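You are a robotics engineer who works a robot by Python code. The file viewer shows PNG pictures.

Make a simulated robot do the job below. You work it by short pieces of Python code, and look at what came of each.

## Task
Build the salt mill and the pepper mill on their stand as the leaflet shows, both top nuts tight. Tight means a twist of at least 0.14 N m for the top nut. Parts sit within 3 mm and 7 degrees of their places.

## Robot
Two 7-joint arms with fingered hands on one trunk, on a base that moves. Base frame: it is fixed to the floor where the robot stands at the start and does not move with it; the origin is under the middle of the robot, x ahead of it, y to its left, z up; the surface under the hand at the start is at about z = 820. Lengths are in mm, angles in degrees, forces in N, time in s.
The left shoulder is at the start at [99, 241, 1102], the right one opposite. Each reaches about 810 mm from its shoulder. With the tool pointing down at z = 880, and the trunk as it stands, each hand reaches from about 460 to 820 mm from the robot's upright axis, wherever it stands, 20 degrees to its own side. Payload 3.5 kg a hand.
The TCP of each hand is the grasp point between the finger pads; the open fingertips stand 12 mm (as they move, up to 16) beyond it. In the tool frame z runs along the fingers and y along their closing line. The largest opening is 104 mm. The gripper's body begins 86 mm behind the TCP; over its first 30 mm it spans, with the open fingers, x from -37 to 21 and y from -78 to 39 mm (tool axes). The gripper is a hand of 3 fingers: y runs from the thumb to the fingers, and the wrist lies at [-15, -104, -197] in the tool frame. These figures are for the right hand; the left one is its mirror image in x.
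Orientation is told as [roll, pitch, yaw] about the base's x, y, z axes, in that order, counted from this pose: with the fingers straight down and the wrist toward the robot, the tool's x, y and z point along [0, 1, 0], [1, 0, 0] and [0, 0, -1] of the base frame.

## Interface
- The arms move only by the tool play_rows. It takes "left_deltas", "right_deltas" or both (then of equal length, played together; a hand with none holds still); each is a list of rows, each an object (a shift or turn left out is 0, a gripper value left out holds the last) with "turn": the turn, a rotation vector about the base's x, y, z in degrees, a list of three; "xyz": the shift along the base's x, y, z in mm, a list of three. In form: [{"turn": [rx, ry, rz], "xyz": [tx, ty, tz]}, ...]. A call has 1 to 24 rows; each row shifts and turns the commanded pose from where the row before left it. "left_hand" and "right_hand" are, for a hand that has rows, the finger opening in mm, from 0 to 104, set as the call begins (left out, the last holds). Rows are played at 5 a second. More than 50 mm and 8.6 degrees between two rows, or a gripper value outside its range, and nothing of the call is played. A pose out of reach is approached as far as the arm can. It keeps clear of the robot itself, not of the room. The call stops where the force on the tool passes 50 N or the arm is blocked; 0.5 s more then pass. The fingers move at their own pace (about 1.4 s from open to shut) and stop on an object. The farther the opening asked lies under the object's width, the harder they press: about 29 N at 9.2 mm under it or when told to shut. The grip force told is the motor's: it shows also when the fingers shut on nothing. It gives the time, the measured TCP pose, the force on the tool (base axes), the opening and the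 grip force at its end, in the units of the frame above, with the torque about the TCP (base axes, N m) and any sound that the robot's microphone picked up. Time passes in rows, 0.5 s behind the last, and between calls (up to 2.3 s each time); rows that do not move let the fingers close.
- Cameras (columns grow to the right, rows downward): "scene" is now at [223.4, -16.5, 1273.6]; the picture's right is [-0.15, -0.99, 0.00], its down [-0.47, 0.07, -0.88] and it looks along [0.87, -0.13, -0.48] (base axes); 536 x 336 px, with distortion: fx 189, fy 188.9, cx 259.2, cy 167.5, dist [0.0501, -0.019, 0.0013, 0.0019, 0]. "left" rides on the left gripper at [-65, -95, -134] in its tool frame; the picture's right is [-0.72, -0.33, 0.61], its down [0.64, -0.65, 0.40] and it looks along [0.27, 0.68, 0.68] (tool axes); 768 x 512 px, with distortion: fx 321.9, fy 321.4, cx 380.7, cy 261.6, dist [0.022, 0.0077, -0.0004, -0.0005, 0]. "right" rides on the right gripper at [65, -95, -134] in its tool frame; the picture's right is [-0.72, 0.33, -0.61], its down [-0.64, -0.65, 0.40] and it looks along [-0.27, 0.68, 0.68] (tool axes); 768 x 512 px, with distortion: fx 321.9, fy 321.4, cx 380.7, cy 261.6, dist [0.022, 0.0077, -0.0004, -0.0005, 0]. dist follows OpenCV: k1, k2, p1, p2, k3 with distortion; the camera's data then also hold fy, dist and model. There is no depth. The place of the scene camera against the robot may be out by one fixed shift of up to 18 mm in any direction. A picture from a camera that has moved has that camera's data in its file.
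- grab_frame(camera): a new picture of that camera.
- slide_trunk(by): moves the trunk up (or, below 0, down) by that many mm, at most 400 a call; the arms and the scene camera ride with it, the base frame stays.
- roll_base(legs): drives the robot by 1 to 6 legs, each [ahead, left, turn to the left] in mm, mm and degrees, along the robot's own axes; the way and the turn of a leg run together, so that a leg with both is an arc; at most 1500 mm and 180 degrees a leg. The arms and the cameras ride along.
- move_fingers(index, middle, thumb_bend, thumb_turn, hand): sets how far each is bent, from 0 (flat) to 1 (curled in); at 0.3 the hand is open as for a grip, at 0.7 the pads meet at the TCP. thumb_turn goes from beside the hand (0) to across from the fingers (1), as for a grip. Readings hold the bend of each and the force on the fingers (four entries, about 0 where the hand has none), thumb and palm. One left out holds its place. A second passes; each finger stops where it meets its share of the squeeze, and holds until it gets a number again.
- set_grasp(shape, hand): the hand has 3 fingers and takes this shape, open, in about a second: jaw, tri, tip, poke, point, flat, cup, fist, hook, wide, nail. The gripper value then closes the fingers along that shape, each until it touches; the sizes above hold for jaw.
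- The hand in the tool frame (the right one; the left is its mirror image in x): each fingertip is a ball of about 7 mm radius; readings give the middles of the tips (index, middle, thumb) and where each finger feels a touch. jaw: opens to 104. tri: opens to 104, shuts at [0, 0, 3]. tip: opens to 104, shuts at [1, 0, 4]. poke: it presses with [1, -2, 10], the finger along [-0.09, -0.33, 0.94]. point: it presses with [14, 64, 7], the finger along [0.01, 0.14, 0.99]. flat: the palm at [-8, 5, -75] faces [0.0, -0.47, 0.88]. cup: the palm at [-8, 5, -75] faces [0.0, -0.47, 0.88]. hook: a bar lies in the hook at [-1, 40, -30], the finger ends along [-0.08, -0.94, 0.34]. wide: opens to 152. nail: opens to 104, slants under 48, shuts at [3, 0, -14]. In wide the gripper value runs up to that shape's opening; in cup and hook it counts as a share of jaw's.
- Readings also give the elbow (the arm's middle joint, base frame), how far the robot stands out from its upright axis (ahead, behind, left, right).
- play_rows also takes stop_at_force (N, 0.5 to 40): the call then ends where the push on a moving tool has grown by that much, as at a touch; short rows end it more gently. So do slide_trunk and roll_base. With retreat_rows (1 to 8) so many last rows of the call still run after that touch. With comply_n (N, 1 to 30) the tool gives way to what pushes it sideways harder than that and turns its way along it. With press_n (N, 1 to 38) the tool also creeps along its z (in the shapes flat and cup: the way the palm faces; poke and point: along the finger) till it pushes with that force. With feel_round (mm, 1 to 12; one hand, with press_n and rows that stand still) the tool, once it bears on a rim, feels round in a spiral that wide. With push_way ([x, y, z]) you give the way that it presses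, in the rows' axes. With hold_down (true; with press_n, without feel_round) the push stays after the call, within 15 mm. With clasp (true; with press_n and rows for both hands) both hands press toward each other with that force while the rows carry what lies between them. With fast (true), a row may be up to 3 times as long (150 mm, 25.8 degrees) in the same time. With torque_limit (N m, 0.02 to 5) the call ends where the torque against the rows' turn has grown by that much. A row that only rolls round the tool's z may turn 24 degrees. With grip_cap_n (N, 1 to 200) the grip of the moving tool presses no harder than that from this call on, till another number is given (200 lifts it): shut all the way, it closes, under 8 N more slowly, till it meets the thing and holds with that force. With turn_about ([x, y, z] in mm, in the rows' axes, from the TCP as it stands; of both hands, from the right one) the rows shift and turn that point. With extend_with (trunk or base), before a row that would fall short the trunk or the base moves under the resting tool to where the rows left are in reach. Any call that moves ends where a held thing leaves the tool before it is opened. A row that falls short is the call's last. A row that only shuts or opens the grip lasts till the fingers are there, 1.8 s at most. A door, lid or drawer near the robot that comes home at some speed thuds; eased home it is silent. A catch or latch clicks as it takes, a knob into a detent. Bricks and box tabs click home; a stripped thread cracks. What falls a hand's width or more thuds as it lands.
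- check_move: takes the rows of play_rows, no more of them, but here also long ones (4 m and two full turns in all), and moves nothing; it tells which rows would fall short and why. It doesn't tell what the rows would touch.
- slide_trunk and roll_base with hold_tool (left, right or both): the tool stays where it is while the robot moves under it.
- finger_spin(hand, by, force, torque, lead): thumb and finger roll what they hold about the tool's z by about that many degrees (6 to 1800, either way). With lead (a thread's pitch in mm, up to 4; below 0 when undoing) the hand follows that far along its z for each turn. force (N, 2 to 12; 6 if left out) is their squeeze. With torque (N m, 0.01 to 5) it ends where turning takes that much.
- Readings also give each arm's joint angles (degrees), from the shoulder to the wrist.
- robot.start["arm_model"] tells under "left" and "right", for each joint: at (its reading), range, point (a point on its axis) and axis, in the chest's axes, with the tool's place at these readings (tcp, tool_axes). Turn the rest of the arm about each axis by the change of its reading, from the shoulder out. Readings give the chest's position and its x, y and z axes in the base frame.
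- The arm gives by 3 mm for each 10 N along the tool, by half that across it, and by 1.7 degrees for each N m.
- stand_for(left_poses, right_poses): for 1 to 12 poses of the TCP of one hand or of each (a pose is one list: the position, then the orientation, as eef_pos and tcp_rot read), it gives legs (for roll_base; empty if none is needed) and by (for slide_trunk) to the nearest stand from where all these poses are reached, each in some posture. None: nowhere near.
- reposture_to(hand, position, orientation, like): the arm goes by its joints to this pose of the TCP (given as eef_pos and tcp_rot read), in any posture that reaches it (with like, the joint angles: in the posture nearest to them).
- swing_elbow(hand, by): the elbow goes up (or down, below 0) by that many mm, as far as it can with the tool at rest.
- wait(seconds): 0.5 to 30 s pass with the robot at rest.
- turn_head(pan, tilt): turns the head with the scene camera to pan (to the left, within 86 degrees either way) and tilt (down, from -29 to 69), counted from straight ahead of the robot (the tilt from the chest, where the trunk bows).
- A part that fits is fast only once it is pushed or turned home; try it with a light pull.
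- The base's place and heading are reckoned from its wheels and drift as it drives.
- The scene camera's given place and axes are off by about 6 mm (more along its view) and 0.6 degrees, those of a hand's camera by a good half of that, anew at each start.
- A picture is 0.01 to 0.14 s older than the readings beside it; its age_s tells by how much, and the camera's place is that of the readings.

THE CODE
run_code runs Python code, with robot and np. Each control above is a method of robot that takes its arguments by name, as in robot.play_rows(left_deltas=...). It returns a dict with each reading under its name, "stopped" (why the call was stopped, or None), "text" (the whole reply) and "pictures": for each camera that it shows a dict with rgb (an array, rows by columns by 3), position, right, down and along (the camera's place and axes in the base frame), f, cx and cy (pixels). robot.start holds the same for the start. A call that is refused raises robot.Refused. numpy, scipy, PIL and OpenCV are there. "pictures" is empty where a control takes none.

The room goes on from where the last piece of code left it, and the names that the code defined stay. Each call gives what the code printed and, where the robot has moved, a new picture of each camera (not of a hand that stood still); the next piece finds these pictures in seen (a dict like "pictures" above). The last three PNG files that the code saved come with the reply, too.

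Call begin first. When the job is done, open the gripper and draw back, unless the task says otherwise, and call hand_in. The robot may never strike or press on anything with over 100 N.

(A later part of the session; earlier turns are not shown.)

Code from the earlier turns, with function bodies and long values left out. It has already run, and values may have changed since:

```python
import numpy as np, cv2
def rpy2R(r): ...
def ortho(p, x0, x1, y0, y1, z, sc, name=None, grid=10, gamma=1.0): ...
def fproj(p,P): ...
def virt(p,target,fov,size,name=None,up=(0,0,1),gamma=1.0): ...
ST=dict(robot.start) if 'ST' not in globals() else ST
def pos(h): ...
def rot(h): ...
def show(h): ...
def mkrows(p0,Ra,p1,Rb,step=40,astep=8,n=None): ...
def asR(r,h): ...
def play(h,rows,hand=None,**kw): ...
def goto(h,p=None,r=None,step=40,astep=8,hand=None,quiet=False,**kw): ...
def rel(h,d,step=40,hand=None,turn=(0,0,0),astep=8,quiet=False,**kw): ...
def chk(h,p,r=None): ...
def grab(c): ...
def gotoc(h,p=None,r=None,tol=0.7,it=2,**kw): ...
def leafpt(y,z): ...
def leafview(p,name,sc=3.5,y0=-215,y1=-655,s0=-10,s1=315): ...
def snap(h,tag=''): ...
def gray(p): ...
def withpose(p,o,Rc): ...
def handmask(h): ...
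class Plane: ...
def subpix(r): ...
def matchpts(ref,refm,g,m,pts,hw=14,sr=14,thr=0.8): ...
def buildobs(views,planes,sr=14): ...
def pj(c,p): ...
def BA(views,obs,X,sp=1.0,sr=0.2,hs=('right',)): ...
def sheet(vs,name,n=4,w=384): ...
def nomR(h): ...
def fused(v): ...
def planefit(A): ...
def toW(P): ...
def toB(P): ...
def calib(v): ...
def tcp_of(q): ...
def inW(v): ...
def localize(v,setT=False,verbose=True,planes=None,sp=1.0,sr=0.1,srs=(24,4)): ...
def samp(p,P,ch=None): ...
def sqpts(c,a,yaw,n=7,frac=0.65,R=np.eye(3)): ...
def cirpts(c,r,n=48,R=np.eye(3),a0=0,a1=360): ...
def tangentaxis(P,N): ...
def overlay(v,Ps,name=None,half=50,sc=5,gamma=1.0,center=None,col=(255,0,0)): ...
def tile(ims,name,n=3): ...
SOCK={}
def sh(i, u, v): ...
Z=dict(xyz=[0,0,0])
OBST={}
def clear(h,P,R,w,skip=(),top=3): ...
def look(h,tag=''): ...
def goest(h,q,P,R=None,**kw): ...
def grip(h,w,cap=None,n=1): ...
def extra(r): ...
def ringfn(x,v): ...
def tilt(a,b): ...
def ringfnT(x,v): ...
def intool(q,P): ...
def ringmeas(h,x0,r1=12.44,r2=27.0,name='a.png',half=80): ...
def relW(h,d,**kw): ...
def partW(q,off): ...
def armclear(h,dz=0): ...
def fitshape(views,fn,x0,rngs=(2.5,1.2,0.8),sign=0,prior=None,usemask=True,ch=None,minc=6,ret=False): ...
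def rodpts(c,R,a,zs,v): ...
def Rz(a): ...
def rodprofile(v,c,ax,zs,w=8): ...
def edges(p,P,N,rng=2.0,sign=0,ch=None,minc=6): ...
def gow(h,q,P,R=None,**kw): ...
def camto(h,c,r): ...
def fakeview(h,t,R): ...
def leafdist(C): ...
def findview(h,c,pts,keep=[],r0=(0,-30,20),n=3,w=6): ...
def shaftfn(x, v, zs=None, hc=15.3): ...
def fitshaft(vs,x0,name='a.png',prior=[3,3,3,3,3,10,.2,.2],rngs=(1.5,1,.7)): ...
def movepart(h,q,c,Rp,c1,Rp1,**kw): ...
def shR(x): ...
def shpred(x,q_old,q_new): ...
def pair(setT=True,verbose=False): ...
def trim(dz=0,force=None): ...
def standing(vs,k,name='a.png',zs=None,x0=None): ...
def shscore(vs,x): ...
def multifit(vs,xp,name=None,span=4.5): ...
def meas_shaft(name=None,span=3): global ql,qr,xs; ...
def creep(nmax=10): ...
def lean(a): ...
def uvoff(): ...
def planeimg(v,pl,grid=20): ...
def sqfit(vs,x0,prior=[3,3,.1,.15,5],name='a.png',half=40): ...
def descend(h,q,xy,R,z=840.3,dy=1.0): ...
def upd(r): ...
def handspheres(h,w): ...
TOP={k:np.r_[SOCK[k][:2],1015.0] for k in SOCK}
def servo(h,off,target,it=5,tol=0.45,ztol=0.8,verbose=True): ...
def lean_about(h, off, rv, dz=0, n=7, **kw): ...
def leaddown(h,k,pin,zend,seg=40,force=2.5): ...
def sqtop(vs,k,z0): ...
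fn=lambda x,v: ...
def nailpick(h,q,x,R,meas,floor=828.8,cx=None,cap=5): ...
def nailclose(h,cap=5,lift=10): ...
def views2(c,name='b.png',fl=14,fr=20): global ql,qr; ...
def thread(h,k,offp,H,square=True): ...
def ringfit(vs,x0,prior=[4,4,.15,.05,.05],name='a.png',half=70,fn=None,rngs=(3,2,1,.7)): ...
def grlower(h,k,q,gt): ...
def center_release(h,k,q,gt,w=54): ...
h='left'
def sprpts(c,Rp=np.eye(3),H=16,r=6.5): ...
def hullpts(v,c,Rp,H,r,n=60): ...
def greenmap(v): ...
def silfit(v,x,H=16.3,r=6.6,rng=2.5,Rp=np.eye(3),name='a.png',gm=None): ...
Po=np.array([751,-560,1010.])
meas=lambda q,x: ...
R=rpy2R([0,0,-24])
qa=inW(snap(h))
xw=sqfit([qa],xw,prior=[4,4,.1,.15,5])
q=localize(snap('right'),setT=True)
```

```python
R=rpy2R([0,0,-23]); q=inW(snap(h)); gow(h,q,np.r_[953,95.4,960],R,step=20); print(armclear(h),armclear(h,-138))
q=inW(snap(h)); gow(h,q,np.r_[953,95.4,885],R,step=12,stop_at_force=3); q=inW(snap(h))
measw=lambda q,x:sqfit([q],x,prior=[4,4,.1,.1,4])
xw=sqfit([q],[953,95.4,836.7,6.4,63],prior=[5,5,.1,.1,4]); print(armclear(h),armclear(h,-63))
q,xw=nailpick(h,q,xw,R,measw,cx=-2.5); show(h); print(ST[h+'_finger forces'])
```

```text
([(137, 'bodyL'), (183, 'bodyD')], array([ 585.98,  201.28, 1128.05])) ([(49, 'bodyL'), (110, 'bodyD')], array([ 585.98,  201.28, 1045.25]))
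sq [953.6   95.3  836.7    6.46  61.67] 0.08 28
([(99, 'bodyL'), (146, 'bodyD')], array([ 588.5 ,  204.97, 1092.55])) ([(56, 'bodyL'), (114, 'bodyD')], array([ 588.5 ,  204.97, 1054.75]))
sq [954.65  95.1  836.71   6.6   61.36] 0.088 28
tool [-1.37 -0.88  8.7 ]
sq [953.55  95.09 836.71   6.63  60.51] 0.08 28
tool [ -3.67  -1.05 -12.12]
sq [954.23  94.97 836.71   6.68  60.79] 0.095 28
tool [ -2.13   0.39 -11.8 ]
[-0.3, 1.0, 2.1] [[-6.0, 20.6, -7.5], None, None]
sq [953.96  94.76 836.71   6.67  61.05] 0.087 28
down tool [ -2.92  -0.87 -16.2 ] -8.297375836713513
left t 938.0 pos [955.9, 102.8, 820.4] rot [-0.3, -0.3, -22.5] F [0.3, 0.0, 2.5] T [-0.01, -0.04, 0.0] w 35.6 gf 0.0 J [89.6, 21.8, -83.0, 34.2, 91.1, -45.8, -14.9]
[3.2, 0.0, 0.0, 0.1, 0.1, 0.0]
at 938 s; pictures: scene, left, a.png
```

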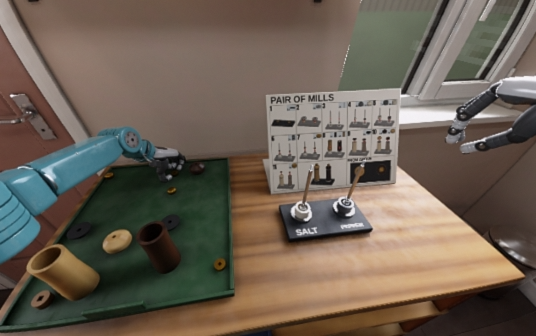

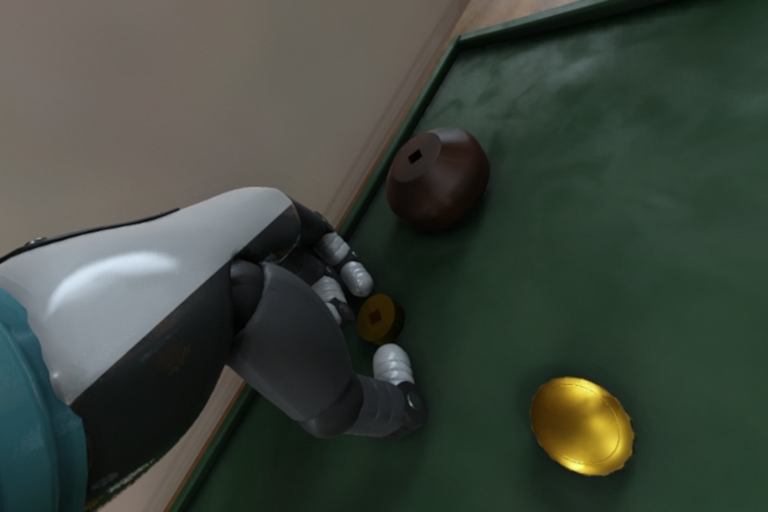

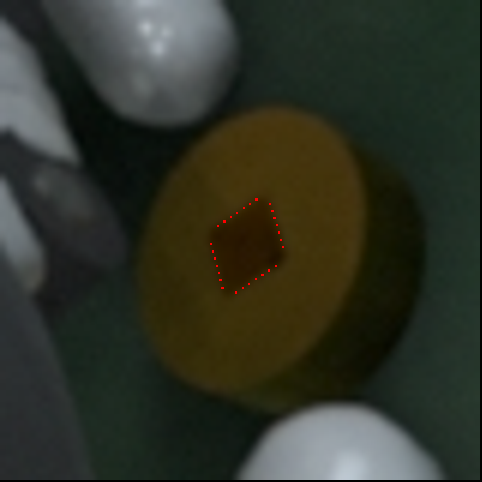

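```python
qd=q
nailclose(h,cap=5,lift=12)
q=inW(snap(h))
def washfn(x,v,H=None):
    a=sqpts(x[:3],x[3],x[4]); b=cirpts(x[:3],x[5],40)
    return a,b
offw=intool(qd,xw); print(offw)
x2=sqfit([q],np.r_[partW(q,offw),6.5,61],prior=[3,3,.1,.1,5],name=None)
def wpts(x,H=8,r=12.2): return np.vstack([sqpts(x[:3],x[3],x[4])[0],cirpts(x[:3],r,36)[0],cirpts(x[:3]-[0,0,H],r,36)[0]])
tile([overlay(qd,[wpts(xw)],half=40,sc=7,gamma=0.6),overlay(q,[wpts(x2)],half=40,sc=7,gamma=0.6)],'a.png',2); print(intool(q,x2))
```

```text
19.8 [7.6, 0.0, 0.0, 0.0, 5.0, 0.0] [[-3.7, 12.6, -11.1], None, [-2.3, -13.1, -15.6]]
18.0 [4.9, 0.0, 0.1, 0.0, 5.0, 0.0] [[-3.3, 12.1, -13.6], None, [-2.5, -12.1, -14.0]]
[ -2.92  -0.87 -16.2 ]
sq [950.79  95.71 848.78   6.52  59.53] 0.122 28
[ -3.11  -0.76 -16.2 ]
at 942 s; pictures: scene, left, a.png
```

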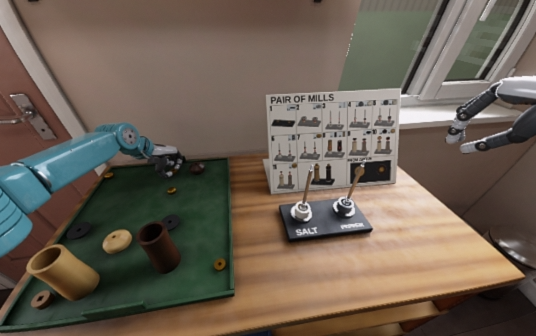

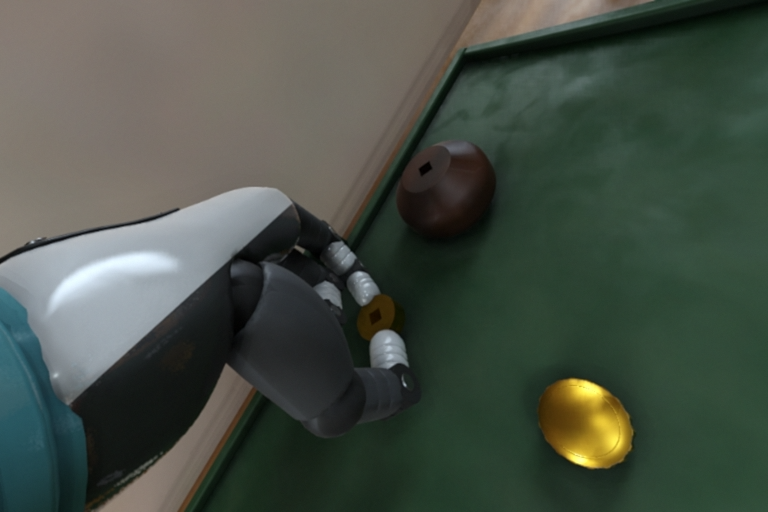

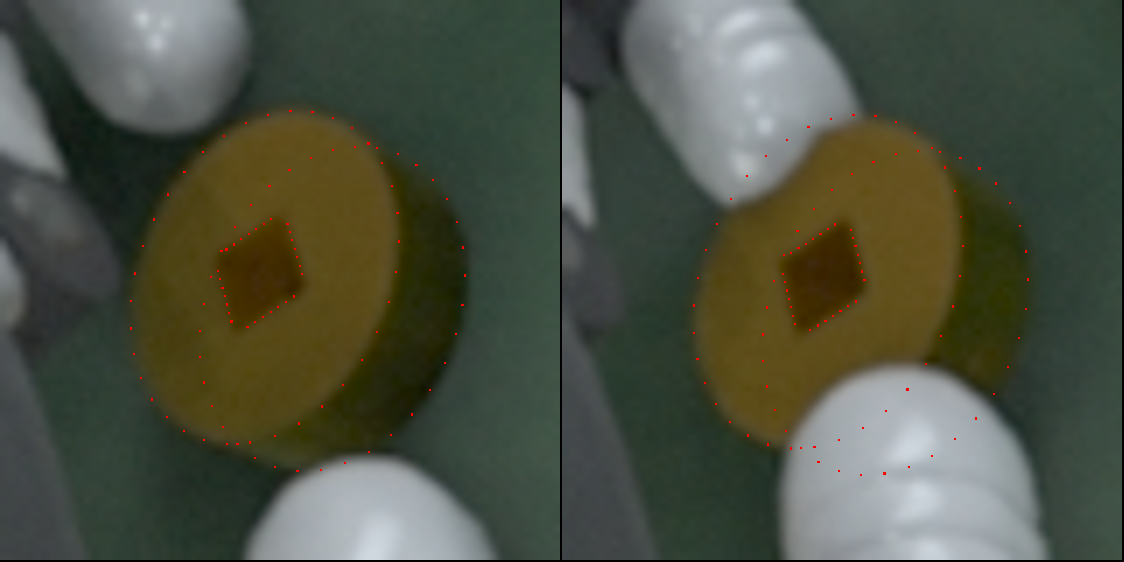

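```python
OBST.pop('washB',None); offw=intool(q,x2)
rel(h,[-10,0,40],step=8,quiet=True); rel(h,[-70,-10,130],step=20,quiet=True)
q=inW(snap(h)); x2=sqfit([q],np.r_[partW(q,offw),6.5,60],prior=[3,3,.1,.1,5],name=None); print(intool(q,x2))
R=rpy2R([0,0,10]); gow(h,q,[760,-130,1045],R,step=20,astep=4)
for P,r_ in (([734,-292,1030],[0,0,10]),([734,-292,985],[0,0,10]),([734,-292,985],[-26,0,10]),([734,-292,885],[-26,0,10])): print(str(chk(h,toB(P),r_))[:110].replace('\n',' '))
goto('right',toB(Po)+[-30,-40,50],[0,-30,30],step=25,astep=4,quiet=True)
goto('right',toB(Po),[0,-40,40],step=15,astep=4,stop_at_force=4)
q=localize(snap(h),setT=True); x2=sqfit([q],np.r_[partW(q,offw),6.5,3],prior=[3,3,.1,.1,5]); print(intool(q,x2),ST[h+'_finger forces'])
```

```text
sq [ 870.75   85.03 1018.43    6.57   59.97] 0.088 28
[ -3.04  -0.87 -16.2 ]
every row is in reach left fingertips at the last pose, as now bent (base frame): [[753.0, -287.0, 1045.0], [7
every row is in reach left fingertips at the last pose, as now bent (base frame): [[753.0, -287.0, 1000.0], [7
every row is in reach left fingertips at the last pose, as now bent (base frame): [[751.0, -280.0, 1000.0], [7
every row is in reach left fingertips at the last pose, as now bent (base frame): [[751.0, -280.0, 900.0], [72
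right t 953.6 pos [753.9, -552.2, 1006.4] rot [-0.2, -39.7, 40.0] F [0.2, -0.1, -0.4] T [0.0, -0.03, -0.01] w 5.0 gf 0.0 J [99.1, 92.3, -92.6, 95.2, 164.2, -36.7, -80.8]
loc left n 70 med 0.05 d [ 0.03  1.34  0.37  0.09 -0.02  0.06]
sq [ 759.96 -132.37 1060.83    6.56    0.9 ] 0.084 28
[ -2.87  -0.96 -16.2 ] [6.0, 0.1, 0.1, 0.0, 6.1, 0.1]
at 954 s; pictures: scene, right, left, a.png
```

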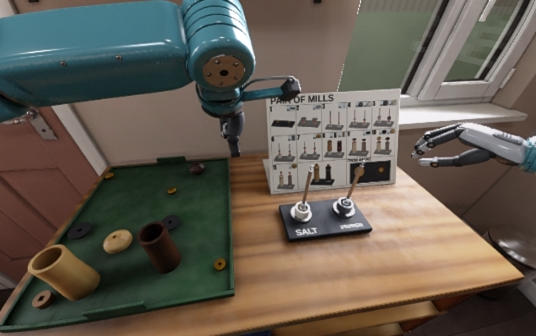

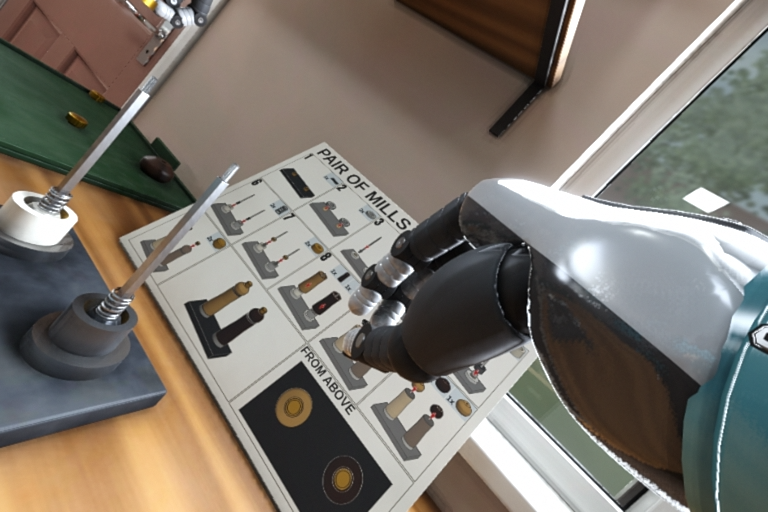

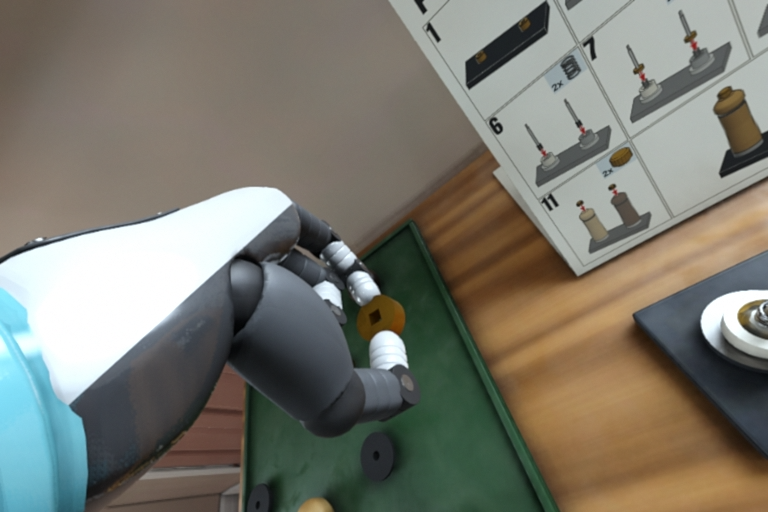

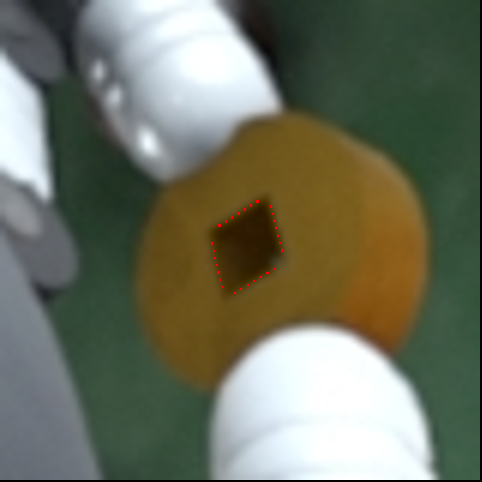

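```python
offw=np.array([-3.0,-0.87,-16.2]); R=rpy2R([0,0,11.5])
gow(h,q,TOP['salt']+[0,0,36]-R@offw,R,step=20,astep=3); show(h)
q=servo(h,offw,TOP['salt']+[0,0,8+4],tol=0.7,ztol=1.2)
ql,qr=pair(setT=False)
x2=sqfit([ql],np.r_[partW(ql,offw),6.5,3],prior=[3,3,.1,.1,5],name=None); print(intool(ql,x2))
tile([overlay(v,[wpts(x2,r=12.1)],half=hf,sc=s_,gamma=0.7) for v,hf,s_ in ((ql,40,7),(qr,28,10))],'a.png',2)
standing([ql,qr],'salt',name=None,zs=np.linspace(50,135,30))
views2(TOP['salt']+[0,0,0],fl=20,fr=10)
```

```text
left t 956.4 pos [735.9, -286.8, 1034.2] rot [-0.1, 0.0, 11.6] F [-0.4, 0.3, -0.6] T [0.0, -0.03, -0.01] w 18.5 gf 5.0 J [119.5, -18.4, -88.4, 64.2, 69.9, -95.5, 91.5]
err [ -0.33  -1.43 -23.73] rot [-0.29 -0.12 11.32] True
err [ 1.3   0.69 -0.58] rot [-0.28 -0.11 11.33] True
err [ 0.23 -0.22 -0.41] rot [-0.29 -0.12 11.33] True
sq [ 733.91 -295.4  1027.44    6.53    2.56] 0.081 27
[ -3.09  -0.94 -16.2 ]
salt [ 733.94 -295.63   -0.14    0.12    5.64    5.72] 0.092 175 top [ 734.28 -295.26 1014.09]
at 961 s; pictures: scene, left, a.png, b.png
```

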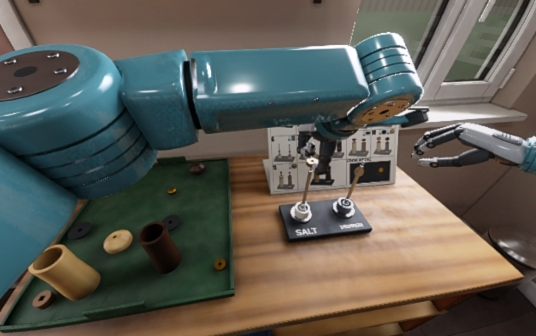

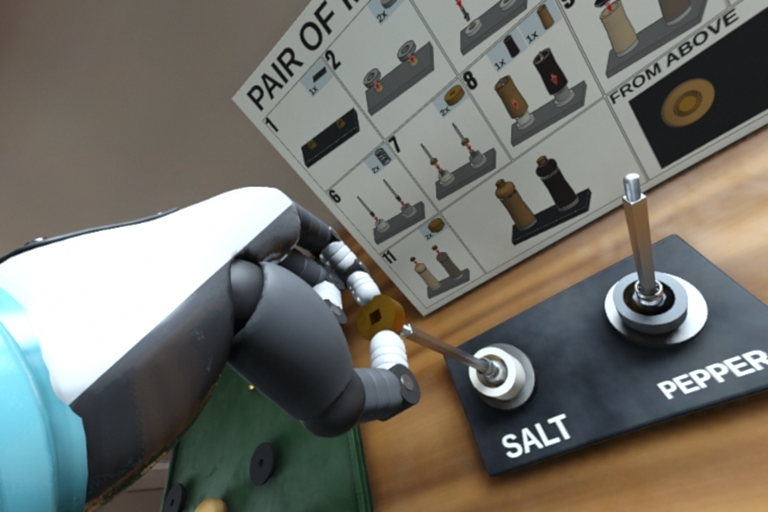

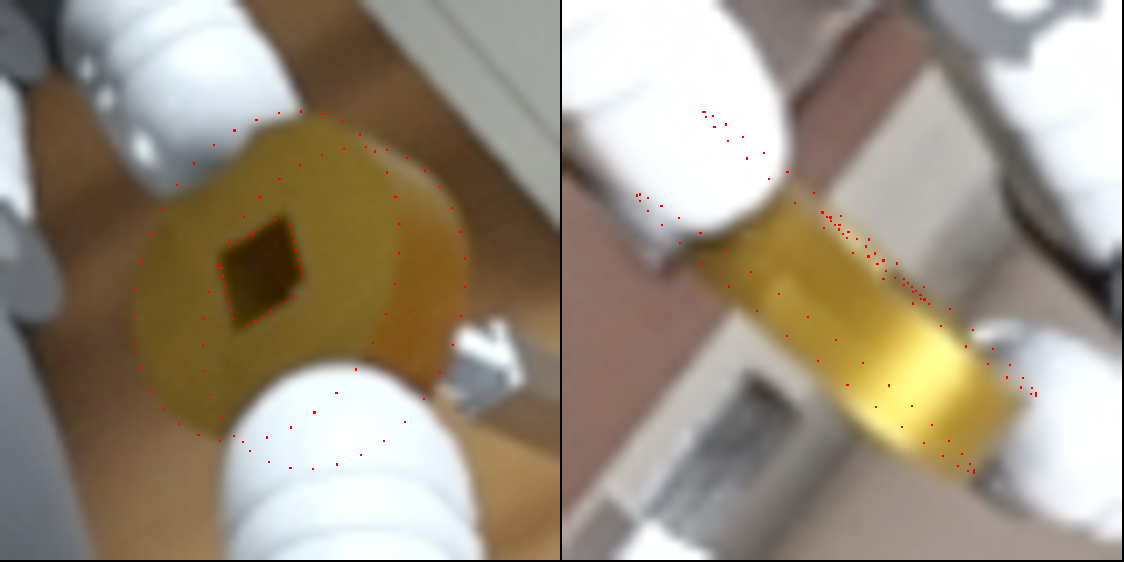

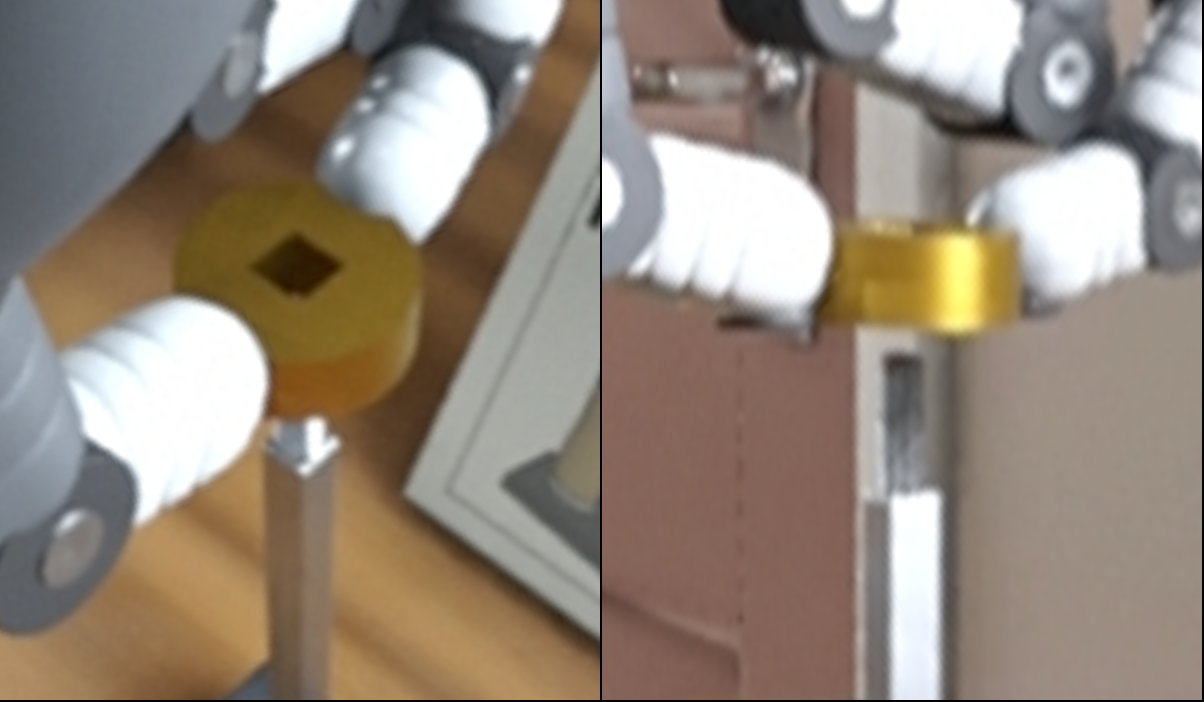

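```python
offw=np.array([-2.85,-0.6,-15.7])
rel(h,[0,0,0],turn=(0,0,1.5),quiet=True)
res=thread(h,'salt',offw,8); print(res)
views2(TOP['salt']+[0,0,-10],fl=20,fr=10); print(ST[h+'_force'],ST[h+'_touch'],ST[h+'_finger forces'],partW(ql,offw)-TOP['salt'])
```

```text
err [-0.84 -0.59 -1.2 ] rot [-0.02 -0.18 12.95] True
err [-0.95 -0.14 -0.77] rot [-0.01 -0.17 12.95] True
err [ 0.09  0.72 -0.71] rot [-0.02 -0.17 12.96] True
err [-0.03 -0.24  0.41] rot [-0.01 -0.15 12.96] True
err [ 0.04  0.15 -7.66] rot [-0.01 -0.16 12.96] True
err [ 0.16 -0.65  0.75] rot [-0.01 -0.16 12.96] True
err [ 0.31  0.41 -0.17] rot [-0.01 -0.18 12.96] True
err [ 0.28  0.36 -0.13] rot [-0.01 -0.17 12.96] True
err [ 0.17 -0.68 -0.01] rot [-0.02 -0.16 12.96] True
ok
[-0.2, -0.5, 0.4] [[-1.5, 10.5, -13.5], None, [-1.6, -12.0, -14.3]] [4.9, 0.0, 0.0, 0.0, 5.0, 0.0] [  0.85   0.63 -12.5 ]
at 973 s; pictures: scene, left, b.png
```

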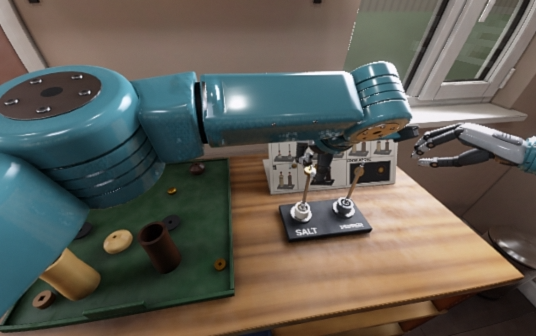

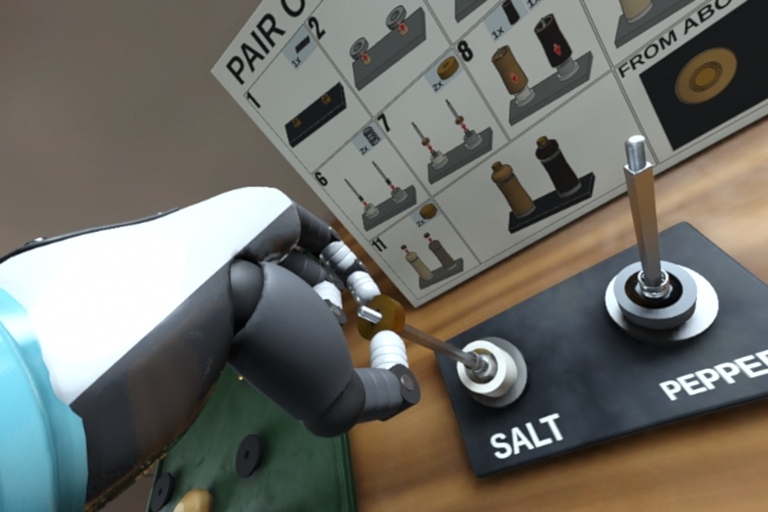

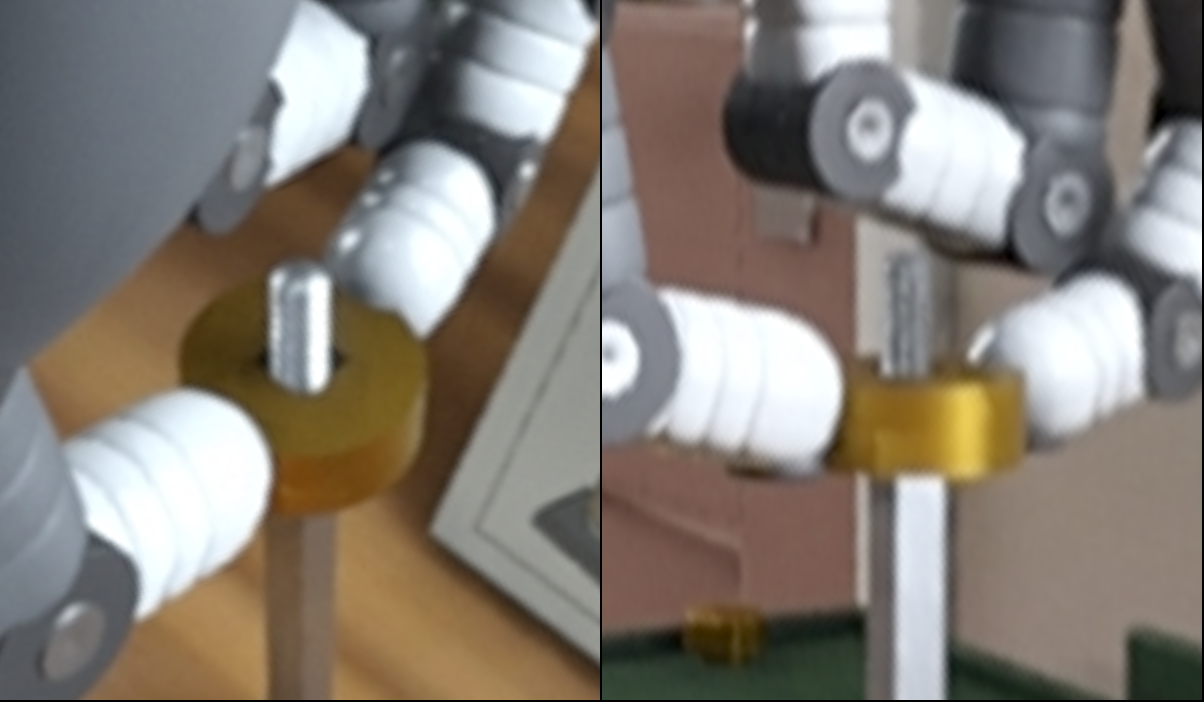

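```python
pw=np.array([-2.6,-0.6,-13.9])
r=rel(h,[0,0,-7],step=1.5,stop_at_force=2,quiet=True)
q=localize(snap(h),verbose=False); ax=tcp_of(q)[1][:,1]
lean_about(h,pw,-30*ax,dz=-5,n=15,stop_at_force=3); lean_about(h,pw,4*ax,n=3); show(h)
views2(TOP['salt']+[0,0,-25],fl=22,fr=10,name='a.png')
ok=leaddown(h,'salt',pw,904,seg=30,force=2.5); print(ok)
views2(np.r_[SOCK['salt'][:2],895],fl=25,fr=12); print(ST[h+'_force'],ST[h+'_touch'],ST[h+'_finger forces'])
```

```text
left t 982.8 pos [737.4, -295.9, 977.4] rot [-26.0, 0.0, 13.2] F [0.1, -0.2, -0.6] T [0.01, -0.01, 0.0] w 18.5 gf 4.7 J [109.1, -2.7, -92.2, 91.6, 53.6, -78.5, 121.2]
pin [  1.14   0.25 991.26] [0.6, 0.3, 0.4] True
pin [ -0.36  -0.62 960.75] [-0.9, 0.5, -0.8] True
pin [ -0.77   1.   930.33] [-0.3, -0.3, -0.9] True
pin [ -0.64   0.16 904.07] [0.0, 0.4, 0.1] True
True
[-0.3, -0.3, -0.5] [[-1.3, 11.1, -11.8], None, [-1.4, -12.8, -15.0]] [5.2, 0.0, 0.0, 0.0, 5.2, 0.0]
at 992 s; pictures: scene, left, a.png, b.png
```

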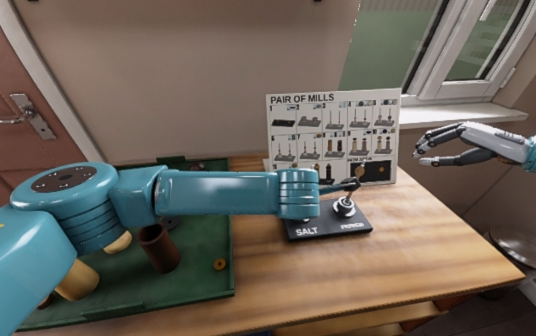

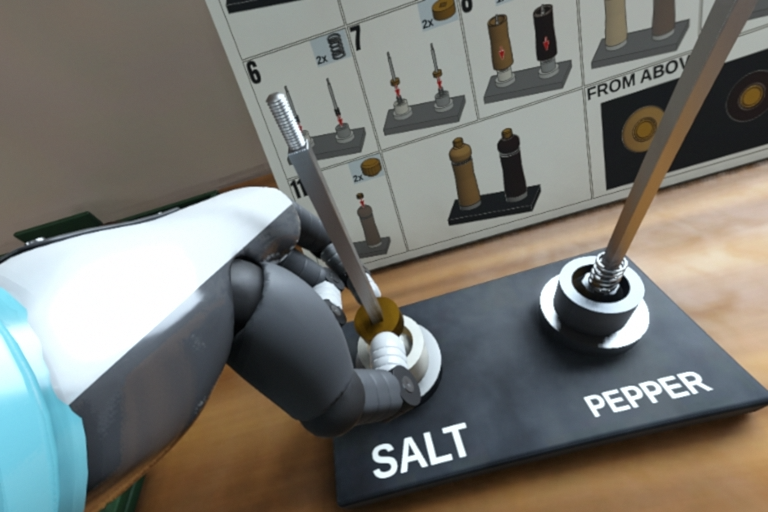

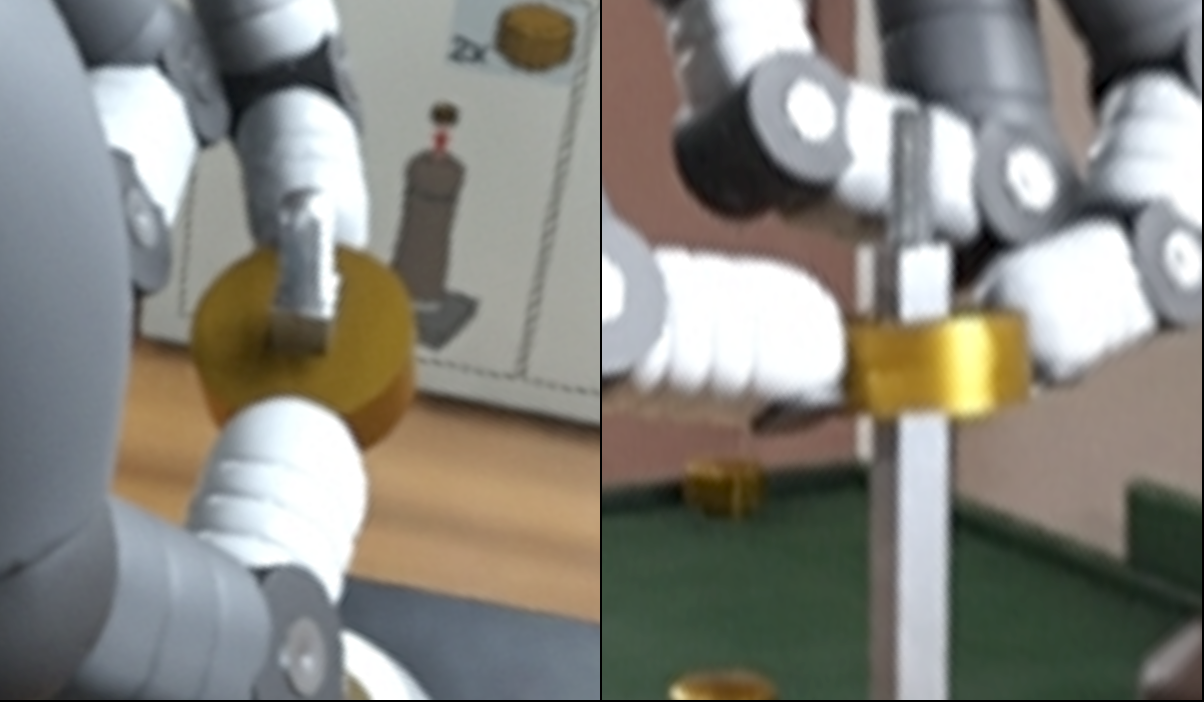

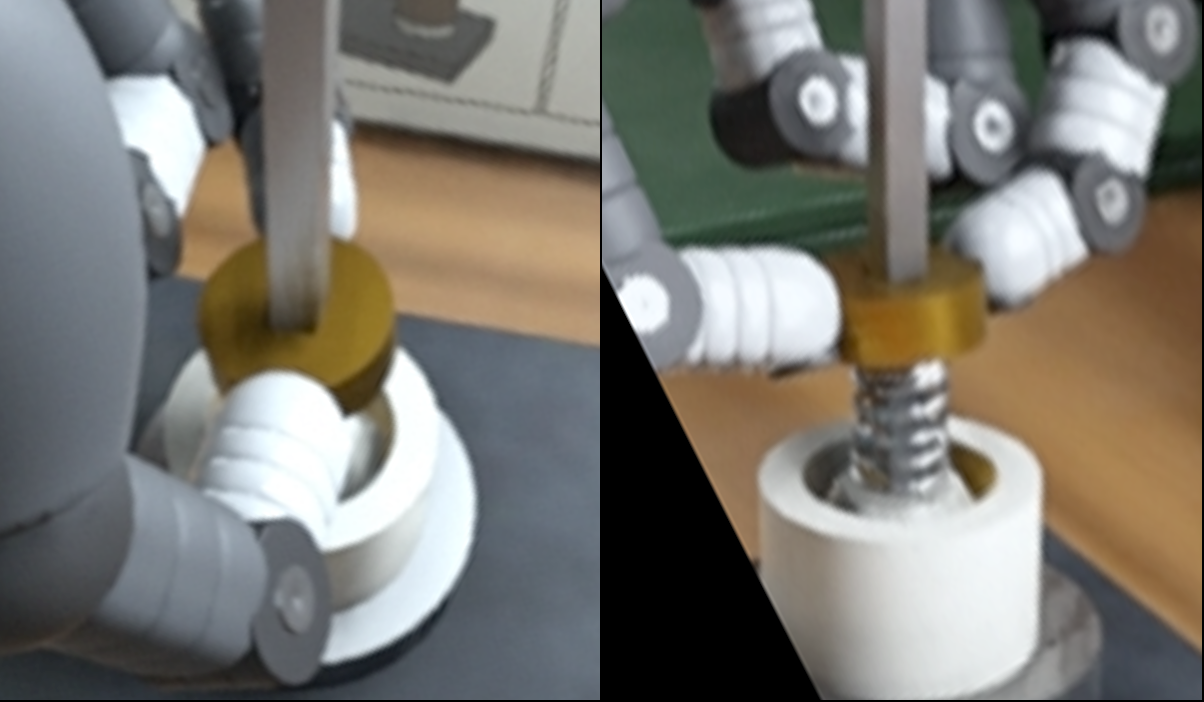

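```python
grip(h,42,n=3)
rel(h,[0,3,30],step=6,stop_at_force=3,quiet=True)
views2(np.r_[SOCK['salt'][:2],893],fl=22,fr=10)
xs=sqfit([ql],[734,-295.5,902.6,6.4,4],prior=[1,1,3,.3,5],name=None)
rel(h,[0,4,130],step=15,stop_at_force=4); OBST['spS']=(734,-295.5,12.5,903)
goto(h,[740,-60,1070],[0,0,0],step=25,astep=4,quiet=True)
goto(h,[760,200,1060],[0,-15,-25],step=25,astep=4)
```

```text
grip 41.5 gf 0.1 ff [0.0, 0.0, 0.0, 0.1, 0.0, 0.0] F [1.5, 0.1, 0.3] [[-1.0, 27.7, -14.2], [9.0, -3.8, -46.4], [-0.5, -29.3, -15.2]]
sq [ 733.58 -295.04  902.66    6.78    1.07] 0.089 18
left t 1001.2 pos [734.4, -288.1, 1048.2] rot [-26.0, 0.0, 13.2] F [-0.2, -0.2, 0.2] T [-0.03, 0.01, -0.01] w 41.5 gf 0.0 J [113.2, -1.8, -82.9, 90.6, 58.8, -85.1, 114.7]
left t 1006.4 pos [762.4, 201.7, 1060.6] rot [0.1, -14.9, -25.1] F [0.0, -0.1, -0.3] T [-0.02, 0.02, 0.0] w 41.5 gf 0.0 J [107.0, 78.5, -75.1, 108.2, 92.1, -56.9, 6.3]
at 1006 s; pictures: scene, left, b.png
```

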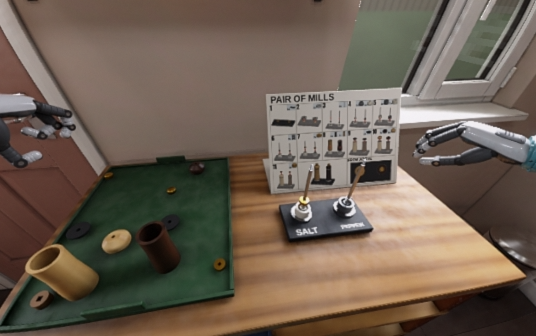

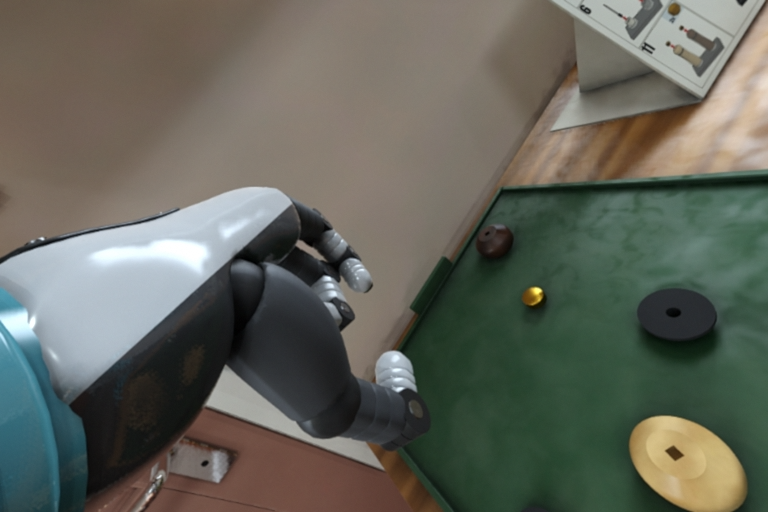

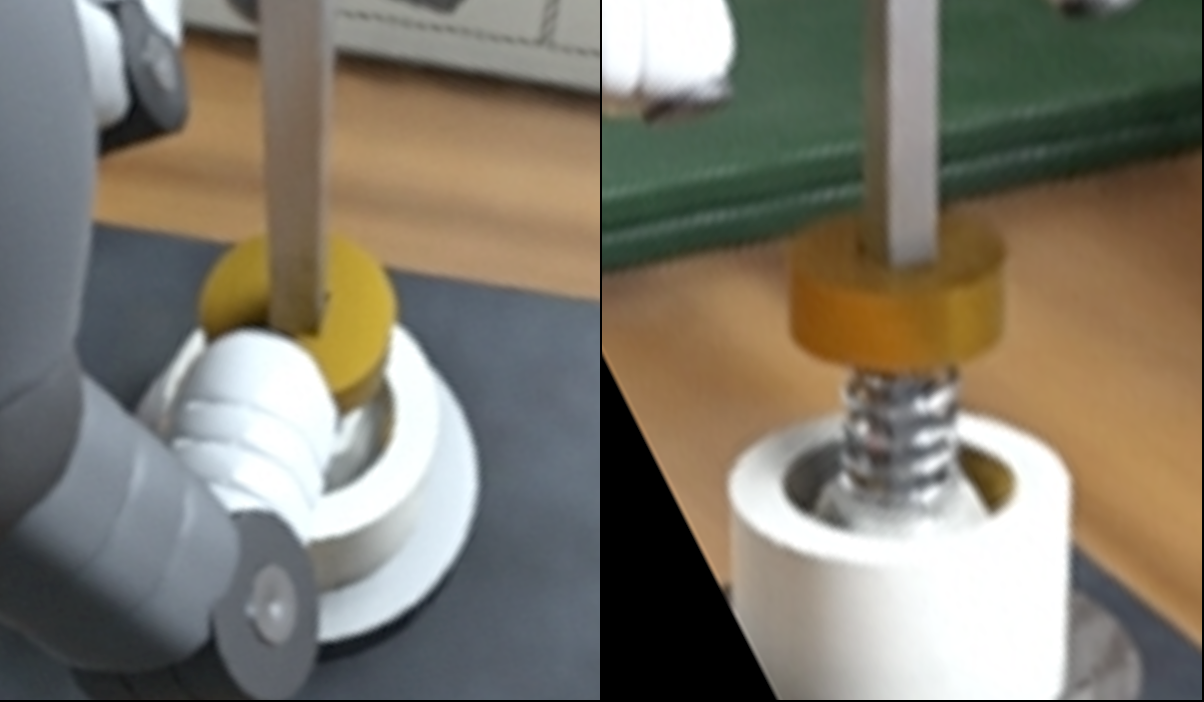

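```python
h='right'
rel(h,[-20,-10,70],step=20,quiet=True)
goto(h,[740,-480,1090],[0,-15,25],step=25,astep=5,quiet=True)
goto(h,[730,-200,1085],[0,0,30],step=25,astep=4); 
upd(robot.set_grasp(shape='poke',hand=h)); print(ST[h+'_fingertips'])
q=localize(snap(h),setT=True)
R=rpy2R([0,0,30]); print(str(chk(h,toB([626,-86,846]),[0,0,30]))[:200])
gow(h,q,[670,-90,1040],R,step=20); q=inW(snap(h)); gow(h,q,[632,-80,915],R,step=15,stop_at_force=3); show(h); print(armclear(h),armclear(h,-70))
q=inW(snap(h)); xw=sqfit([q],[625.8,-85.8,836.8,6.4,42.8],prior=[4,4,.1,.1,4])
```

```text
right t 1012.5 pos [729.2, -195.6, 1084.0] rot [0.1, 0.2, 29.8] F [-0.7, 0.1, 0.2] T [-0.01, -0.01, -0.02] w 5.0 gf 0.1 J [118.9, 32.5, -80.1, 106.3, 82.9, -78.5, 47.7]
[[0.0, 7.4, 4.9], [-8.8, -3.6, -43.4], [10.1, 0.2, -39.4]]
loc right n 59 med 0.06 d [ 0.66  0.04 -0.03 -0.01 -0.01  0.05]
every row is in reach
right fingertips at the last pose, as now bent (base frame): [[625.0, -83.0, 843.0], [627.0, -94.0, 893.0], [619.0, -80.0, 887.0]]
right t 1022.8 pos [630.9, -77.4, 915.9] rot [-0.3, 0.2, 30.3] F [-0.1, 0.0, -0.5] T [0.03, -0.03, -0.01] w 0.0 gf 0.0 J [106.9, 11.9, -95.8, 120.0, 55.1, -77.5, 84.2]
([(133, 'shP'), (137, 'shS')], array([ 606.65, -416.6 , 1145.46])) ([(107, 'shP'), (109, 'shS')], array([ 606.65, -416.6 , 1103.46]))
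sq [624.93 -86.   836.8    6.43  42.41] 0.065 28
at 1023 s; pictures: scene, right, a.png
```

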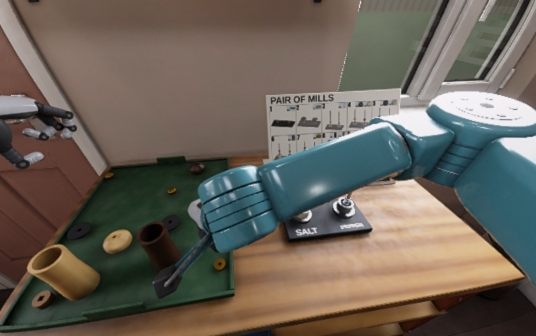

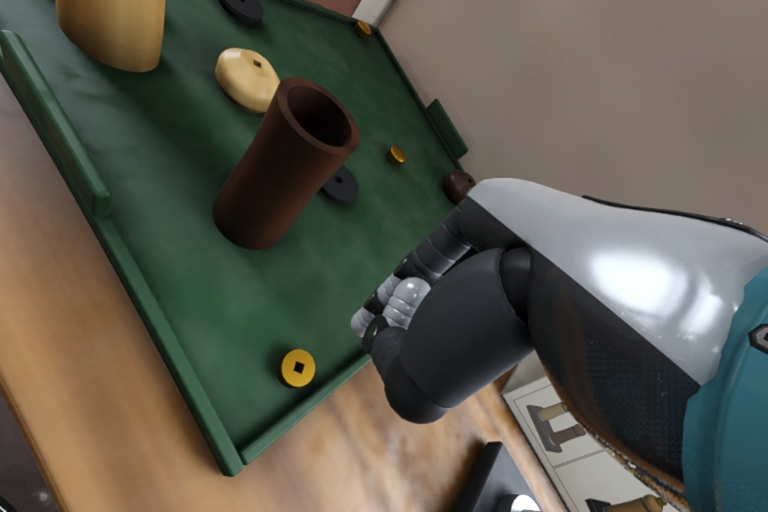

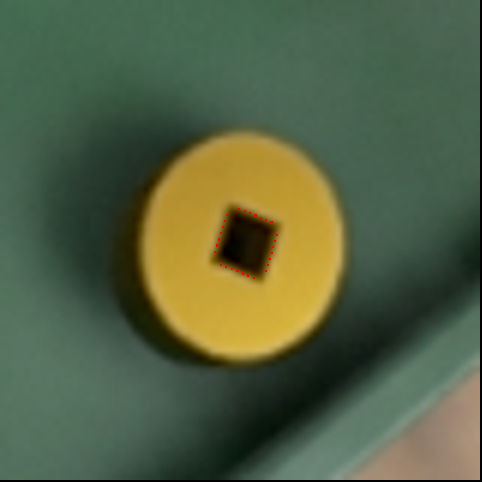

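```python
ft=np.array(ST[h+'_fingertips'][0]); print(ft)
gow(h,q,np.r_[xw[:2],856]-R@ft,R,step=8,stop_at_force=2.5)
q=inW(snap(h)); xw=sqfit([q],xw,prior=[3,3,.1,.1,4],name=None); ft=np.array(ST[h+'_fingertips'][0]); print(ft,partW(q,ft)-xw[:3])
e=np.r_[xw[:2],848]-partW(q,ft); relW(h,e,step=3,stop_at_force=2,quiet=True)
r=rel(h,[0,0,-7],step=1,stop_at_force=1.5,quiet=True); print(ST[h+'_force'],ST[h+'_finger forces'],r.get(h+'_touch'))
q=inW(snap(h)); print(partW(q,ft)-xw[:3],ST[h+'_force'],ST[h+'_finger forces'])
virt(q,xw[:3],20,(600,600),name='b.png',gamma=0.8);
```

```text
[2.  0.1 3.4]
sq [625.3  -85.85 836.8    6.44  43.39] 0.059 28
[2.  0.1 3.4] [ 0.03  1.94 17.13]
[-0.2, 0.1, 0.3] [0.3, 0.1, 0.1, 0.0, 0.1, 0.0] None
[-0.18 -2.01  6.44] [-0.1, 0.3, 0.2] [0.1, 0.0, 0.0, 0.1, 0.1, 0.1]
at 1030 s; pictures: scene, right, b.png
```

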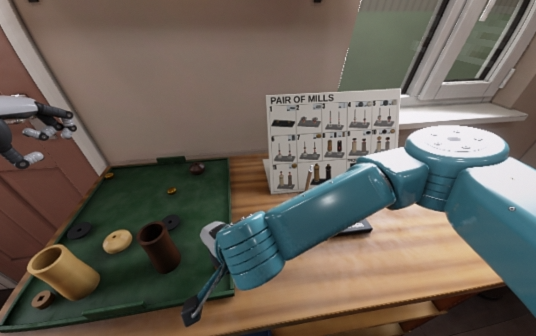

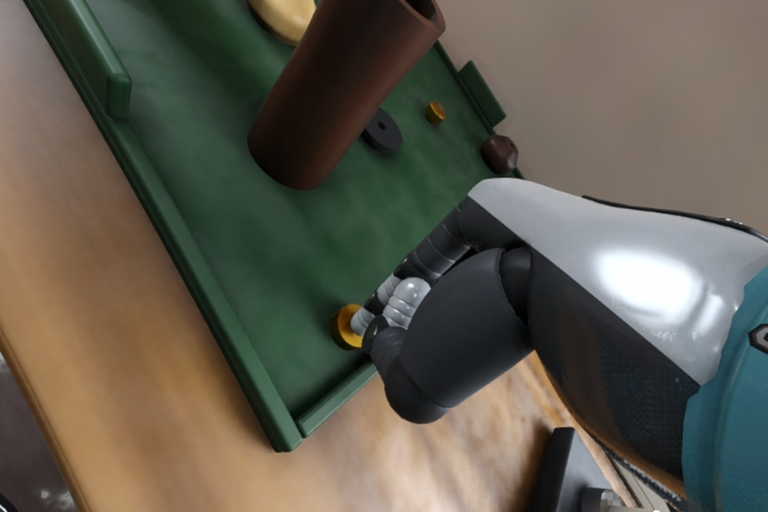

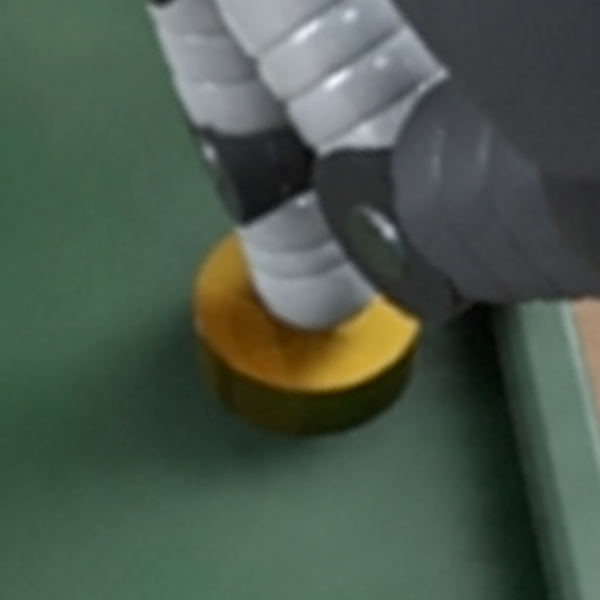

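```python
relW(h,[0,1.5,0],quiet=True)
r=upd(robot.play_rows(right_deltas=[Z]*4,press_n=2)); print(ST[h+'_force'],ST[h+'_finger forces'],r.get(h+'_touch'))
d=np.array([75,41,0.]); u=d/np.linalg.norm(d)
r=upd(robot.play_rows(right_deltas=[dict(xyz=(4*u).tolist())]*5,press_n=2)); print(ST[h+'_force'],ST[h+'_finger forces'],r.get(h+'_touch'))
q=inW(snap(h)); print(partW(q,ft)-xw[:3])
virt(q,partW(q,ft)-[0,0,6],20,(600,600),name='b.png',gamma=0.8);
```

```text
[-0.1, -0.7, 3.5] [3.8, 0.0, 0.0, 0.1, 0.0, 0.0] [[-0.5, 2.2, 10.3], None, None]
[-1.6, -1.3, 5.0] [5.6, 0.0, 0.0, 0.0, 0.1, 0.1] [[-2.8, 2.2, 8.6], None, None]
[14.53  9.3   5.32]
at 1033 s; pictures: scene, right, b.png
```

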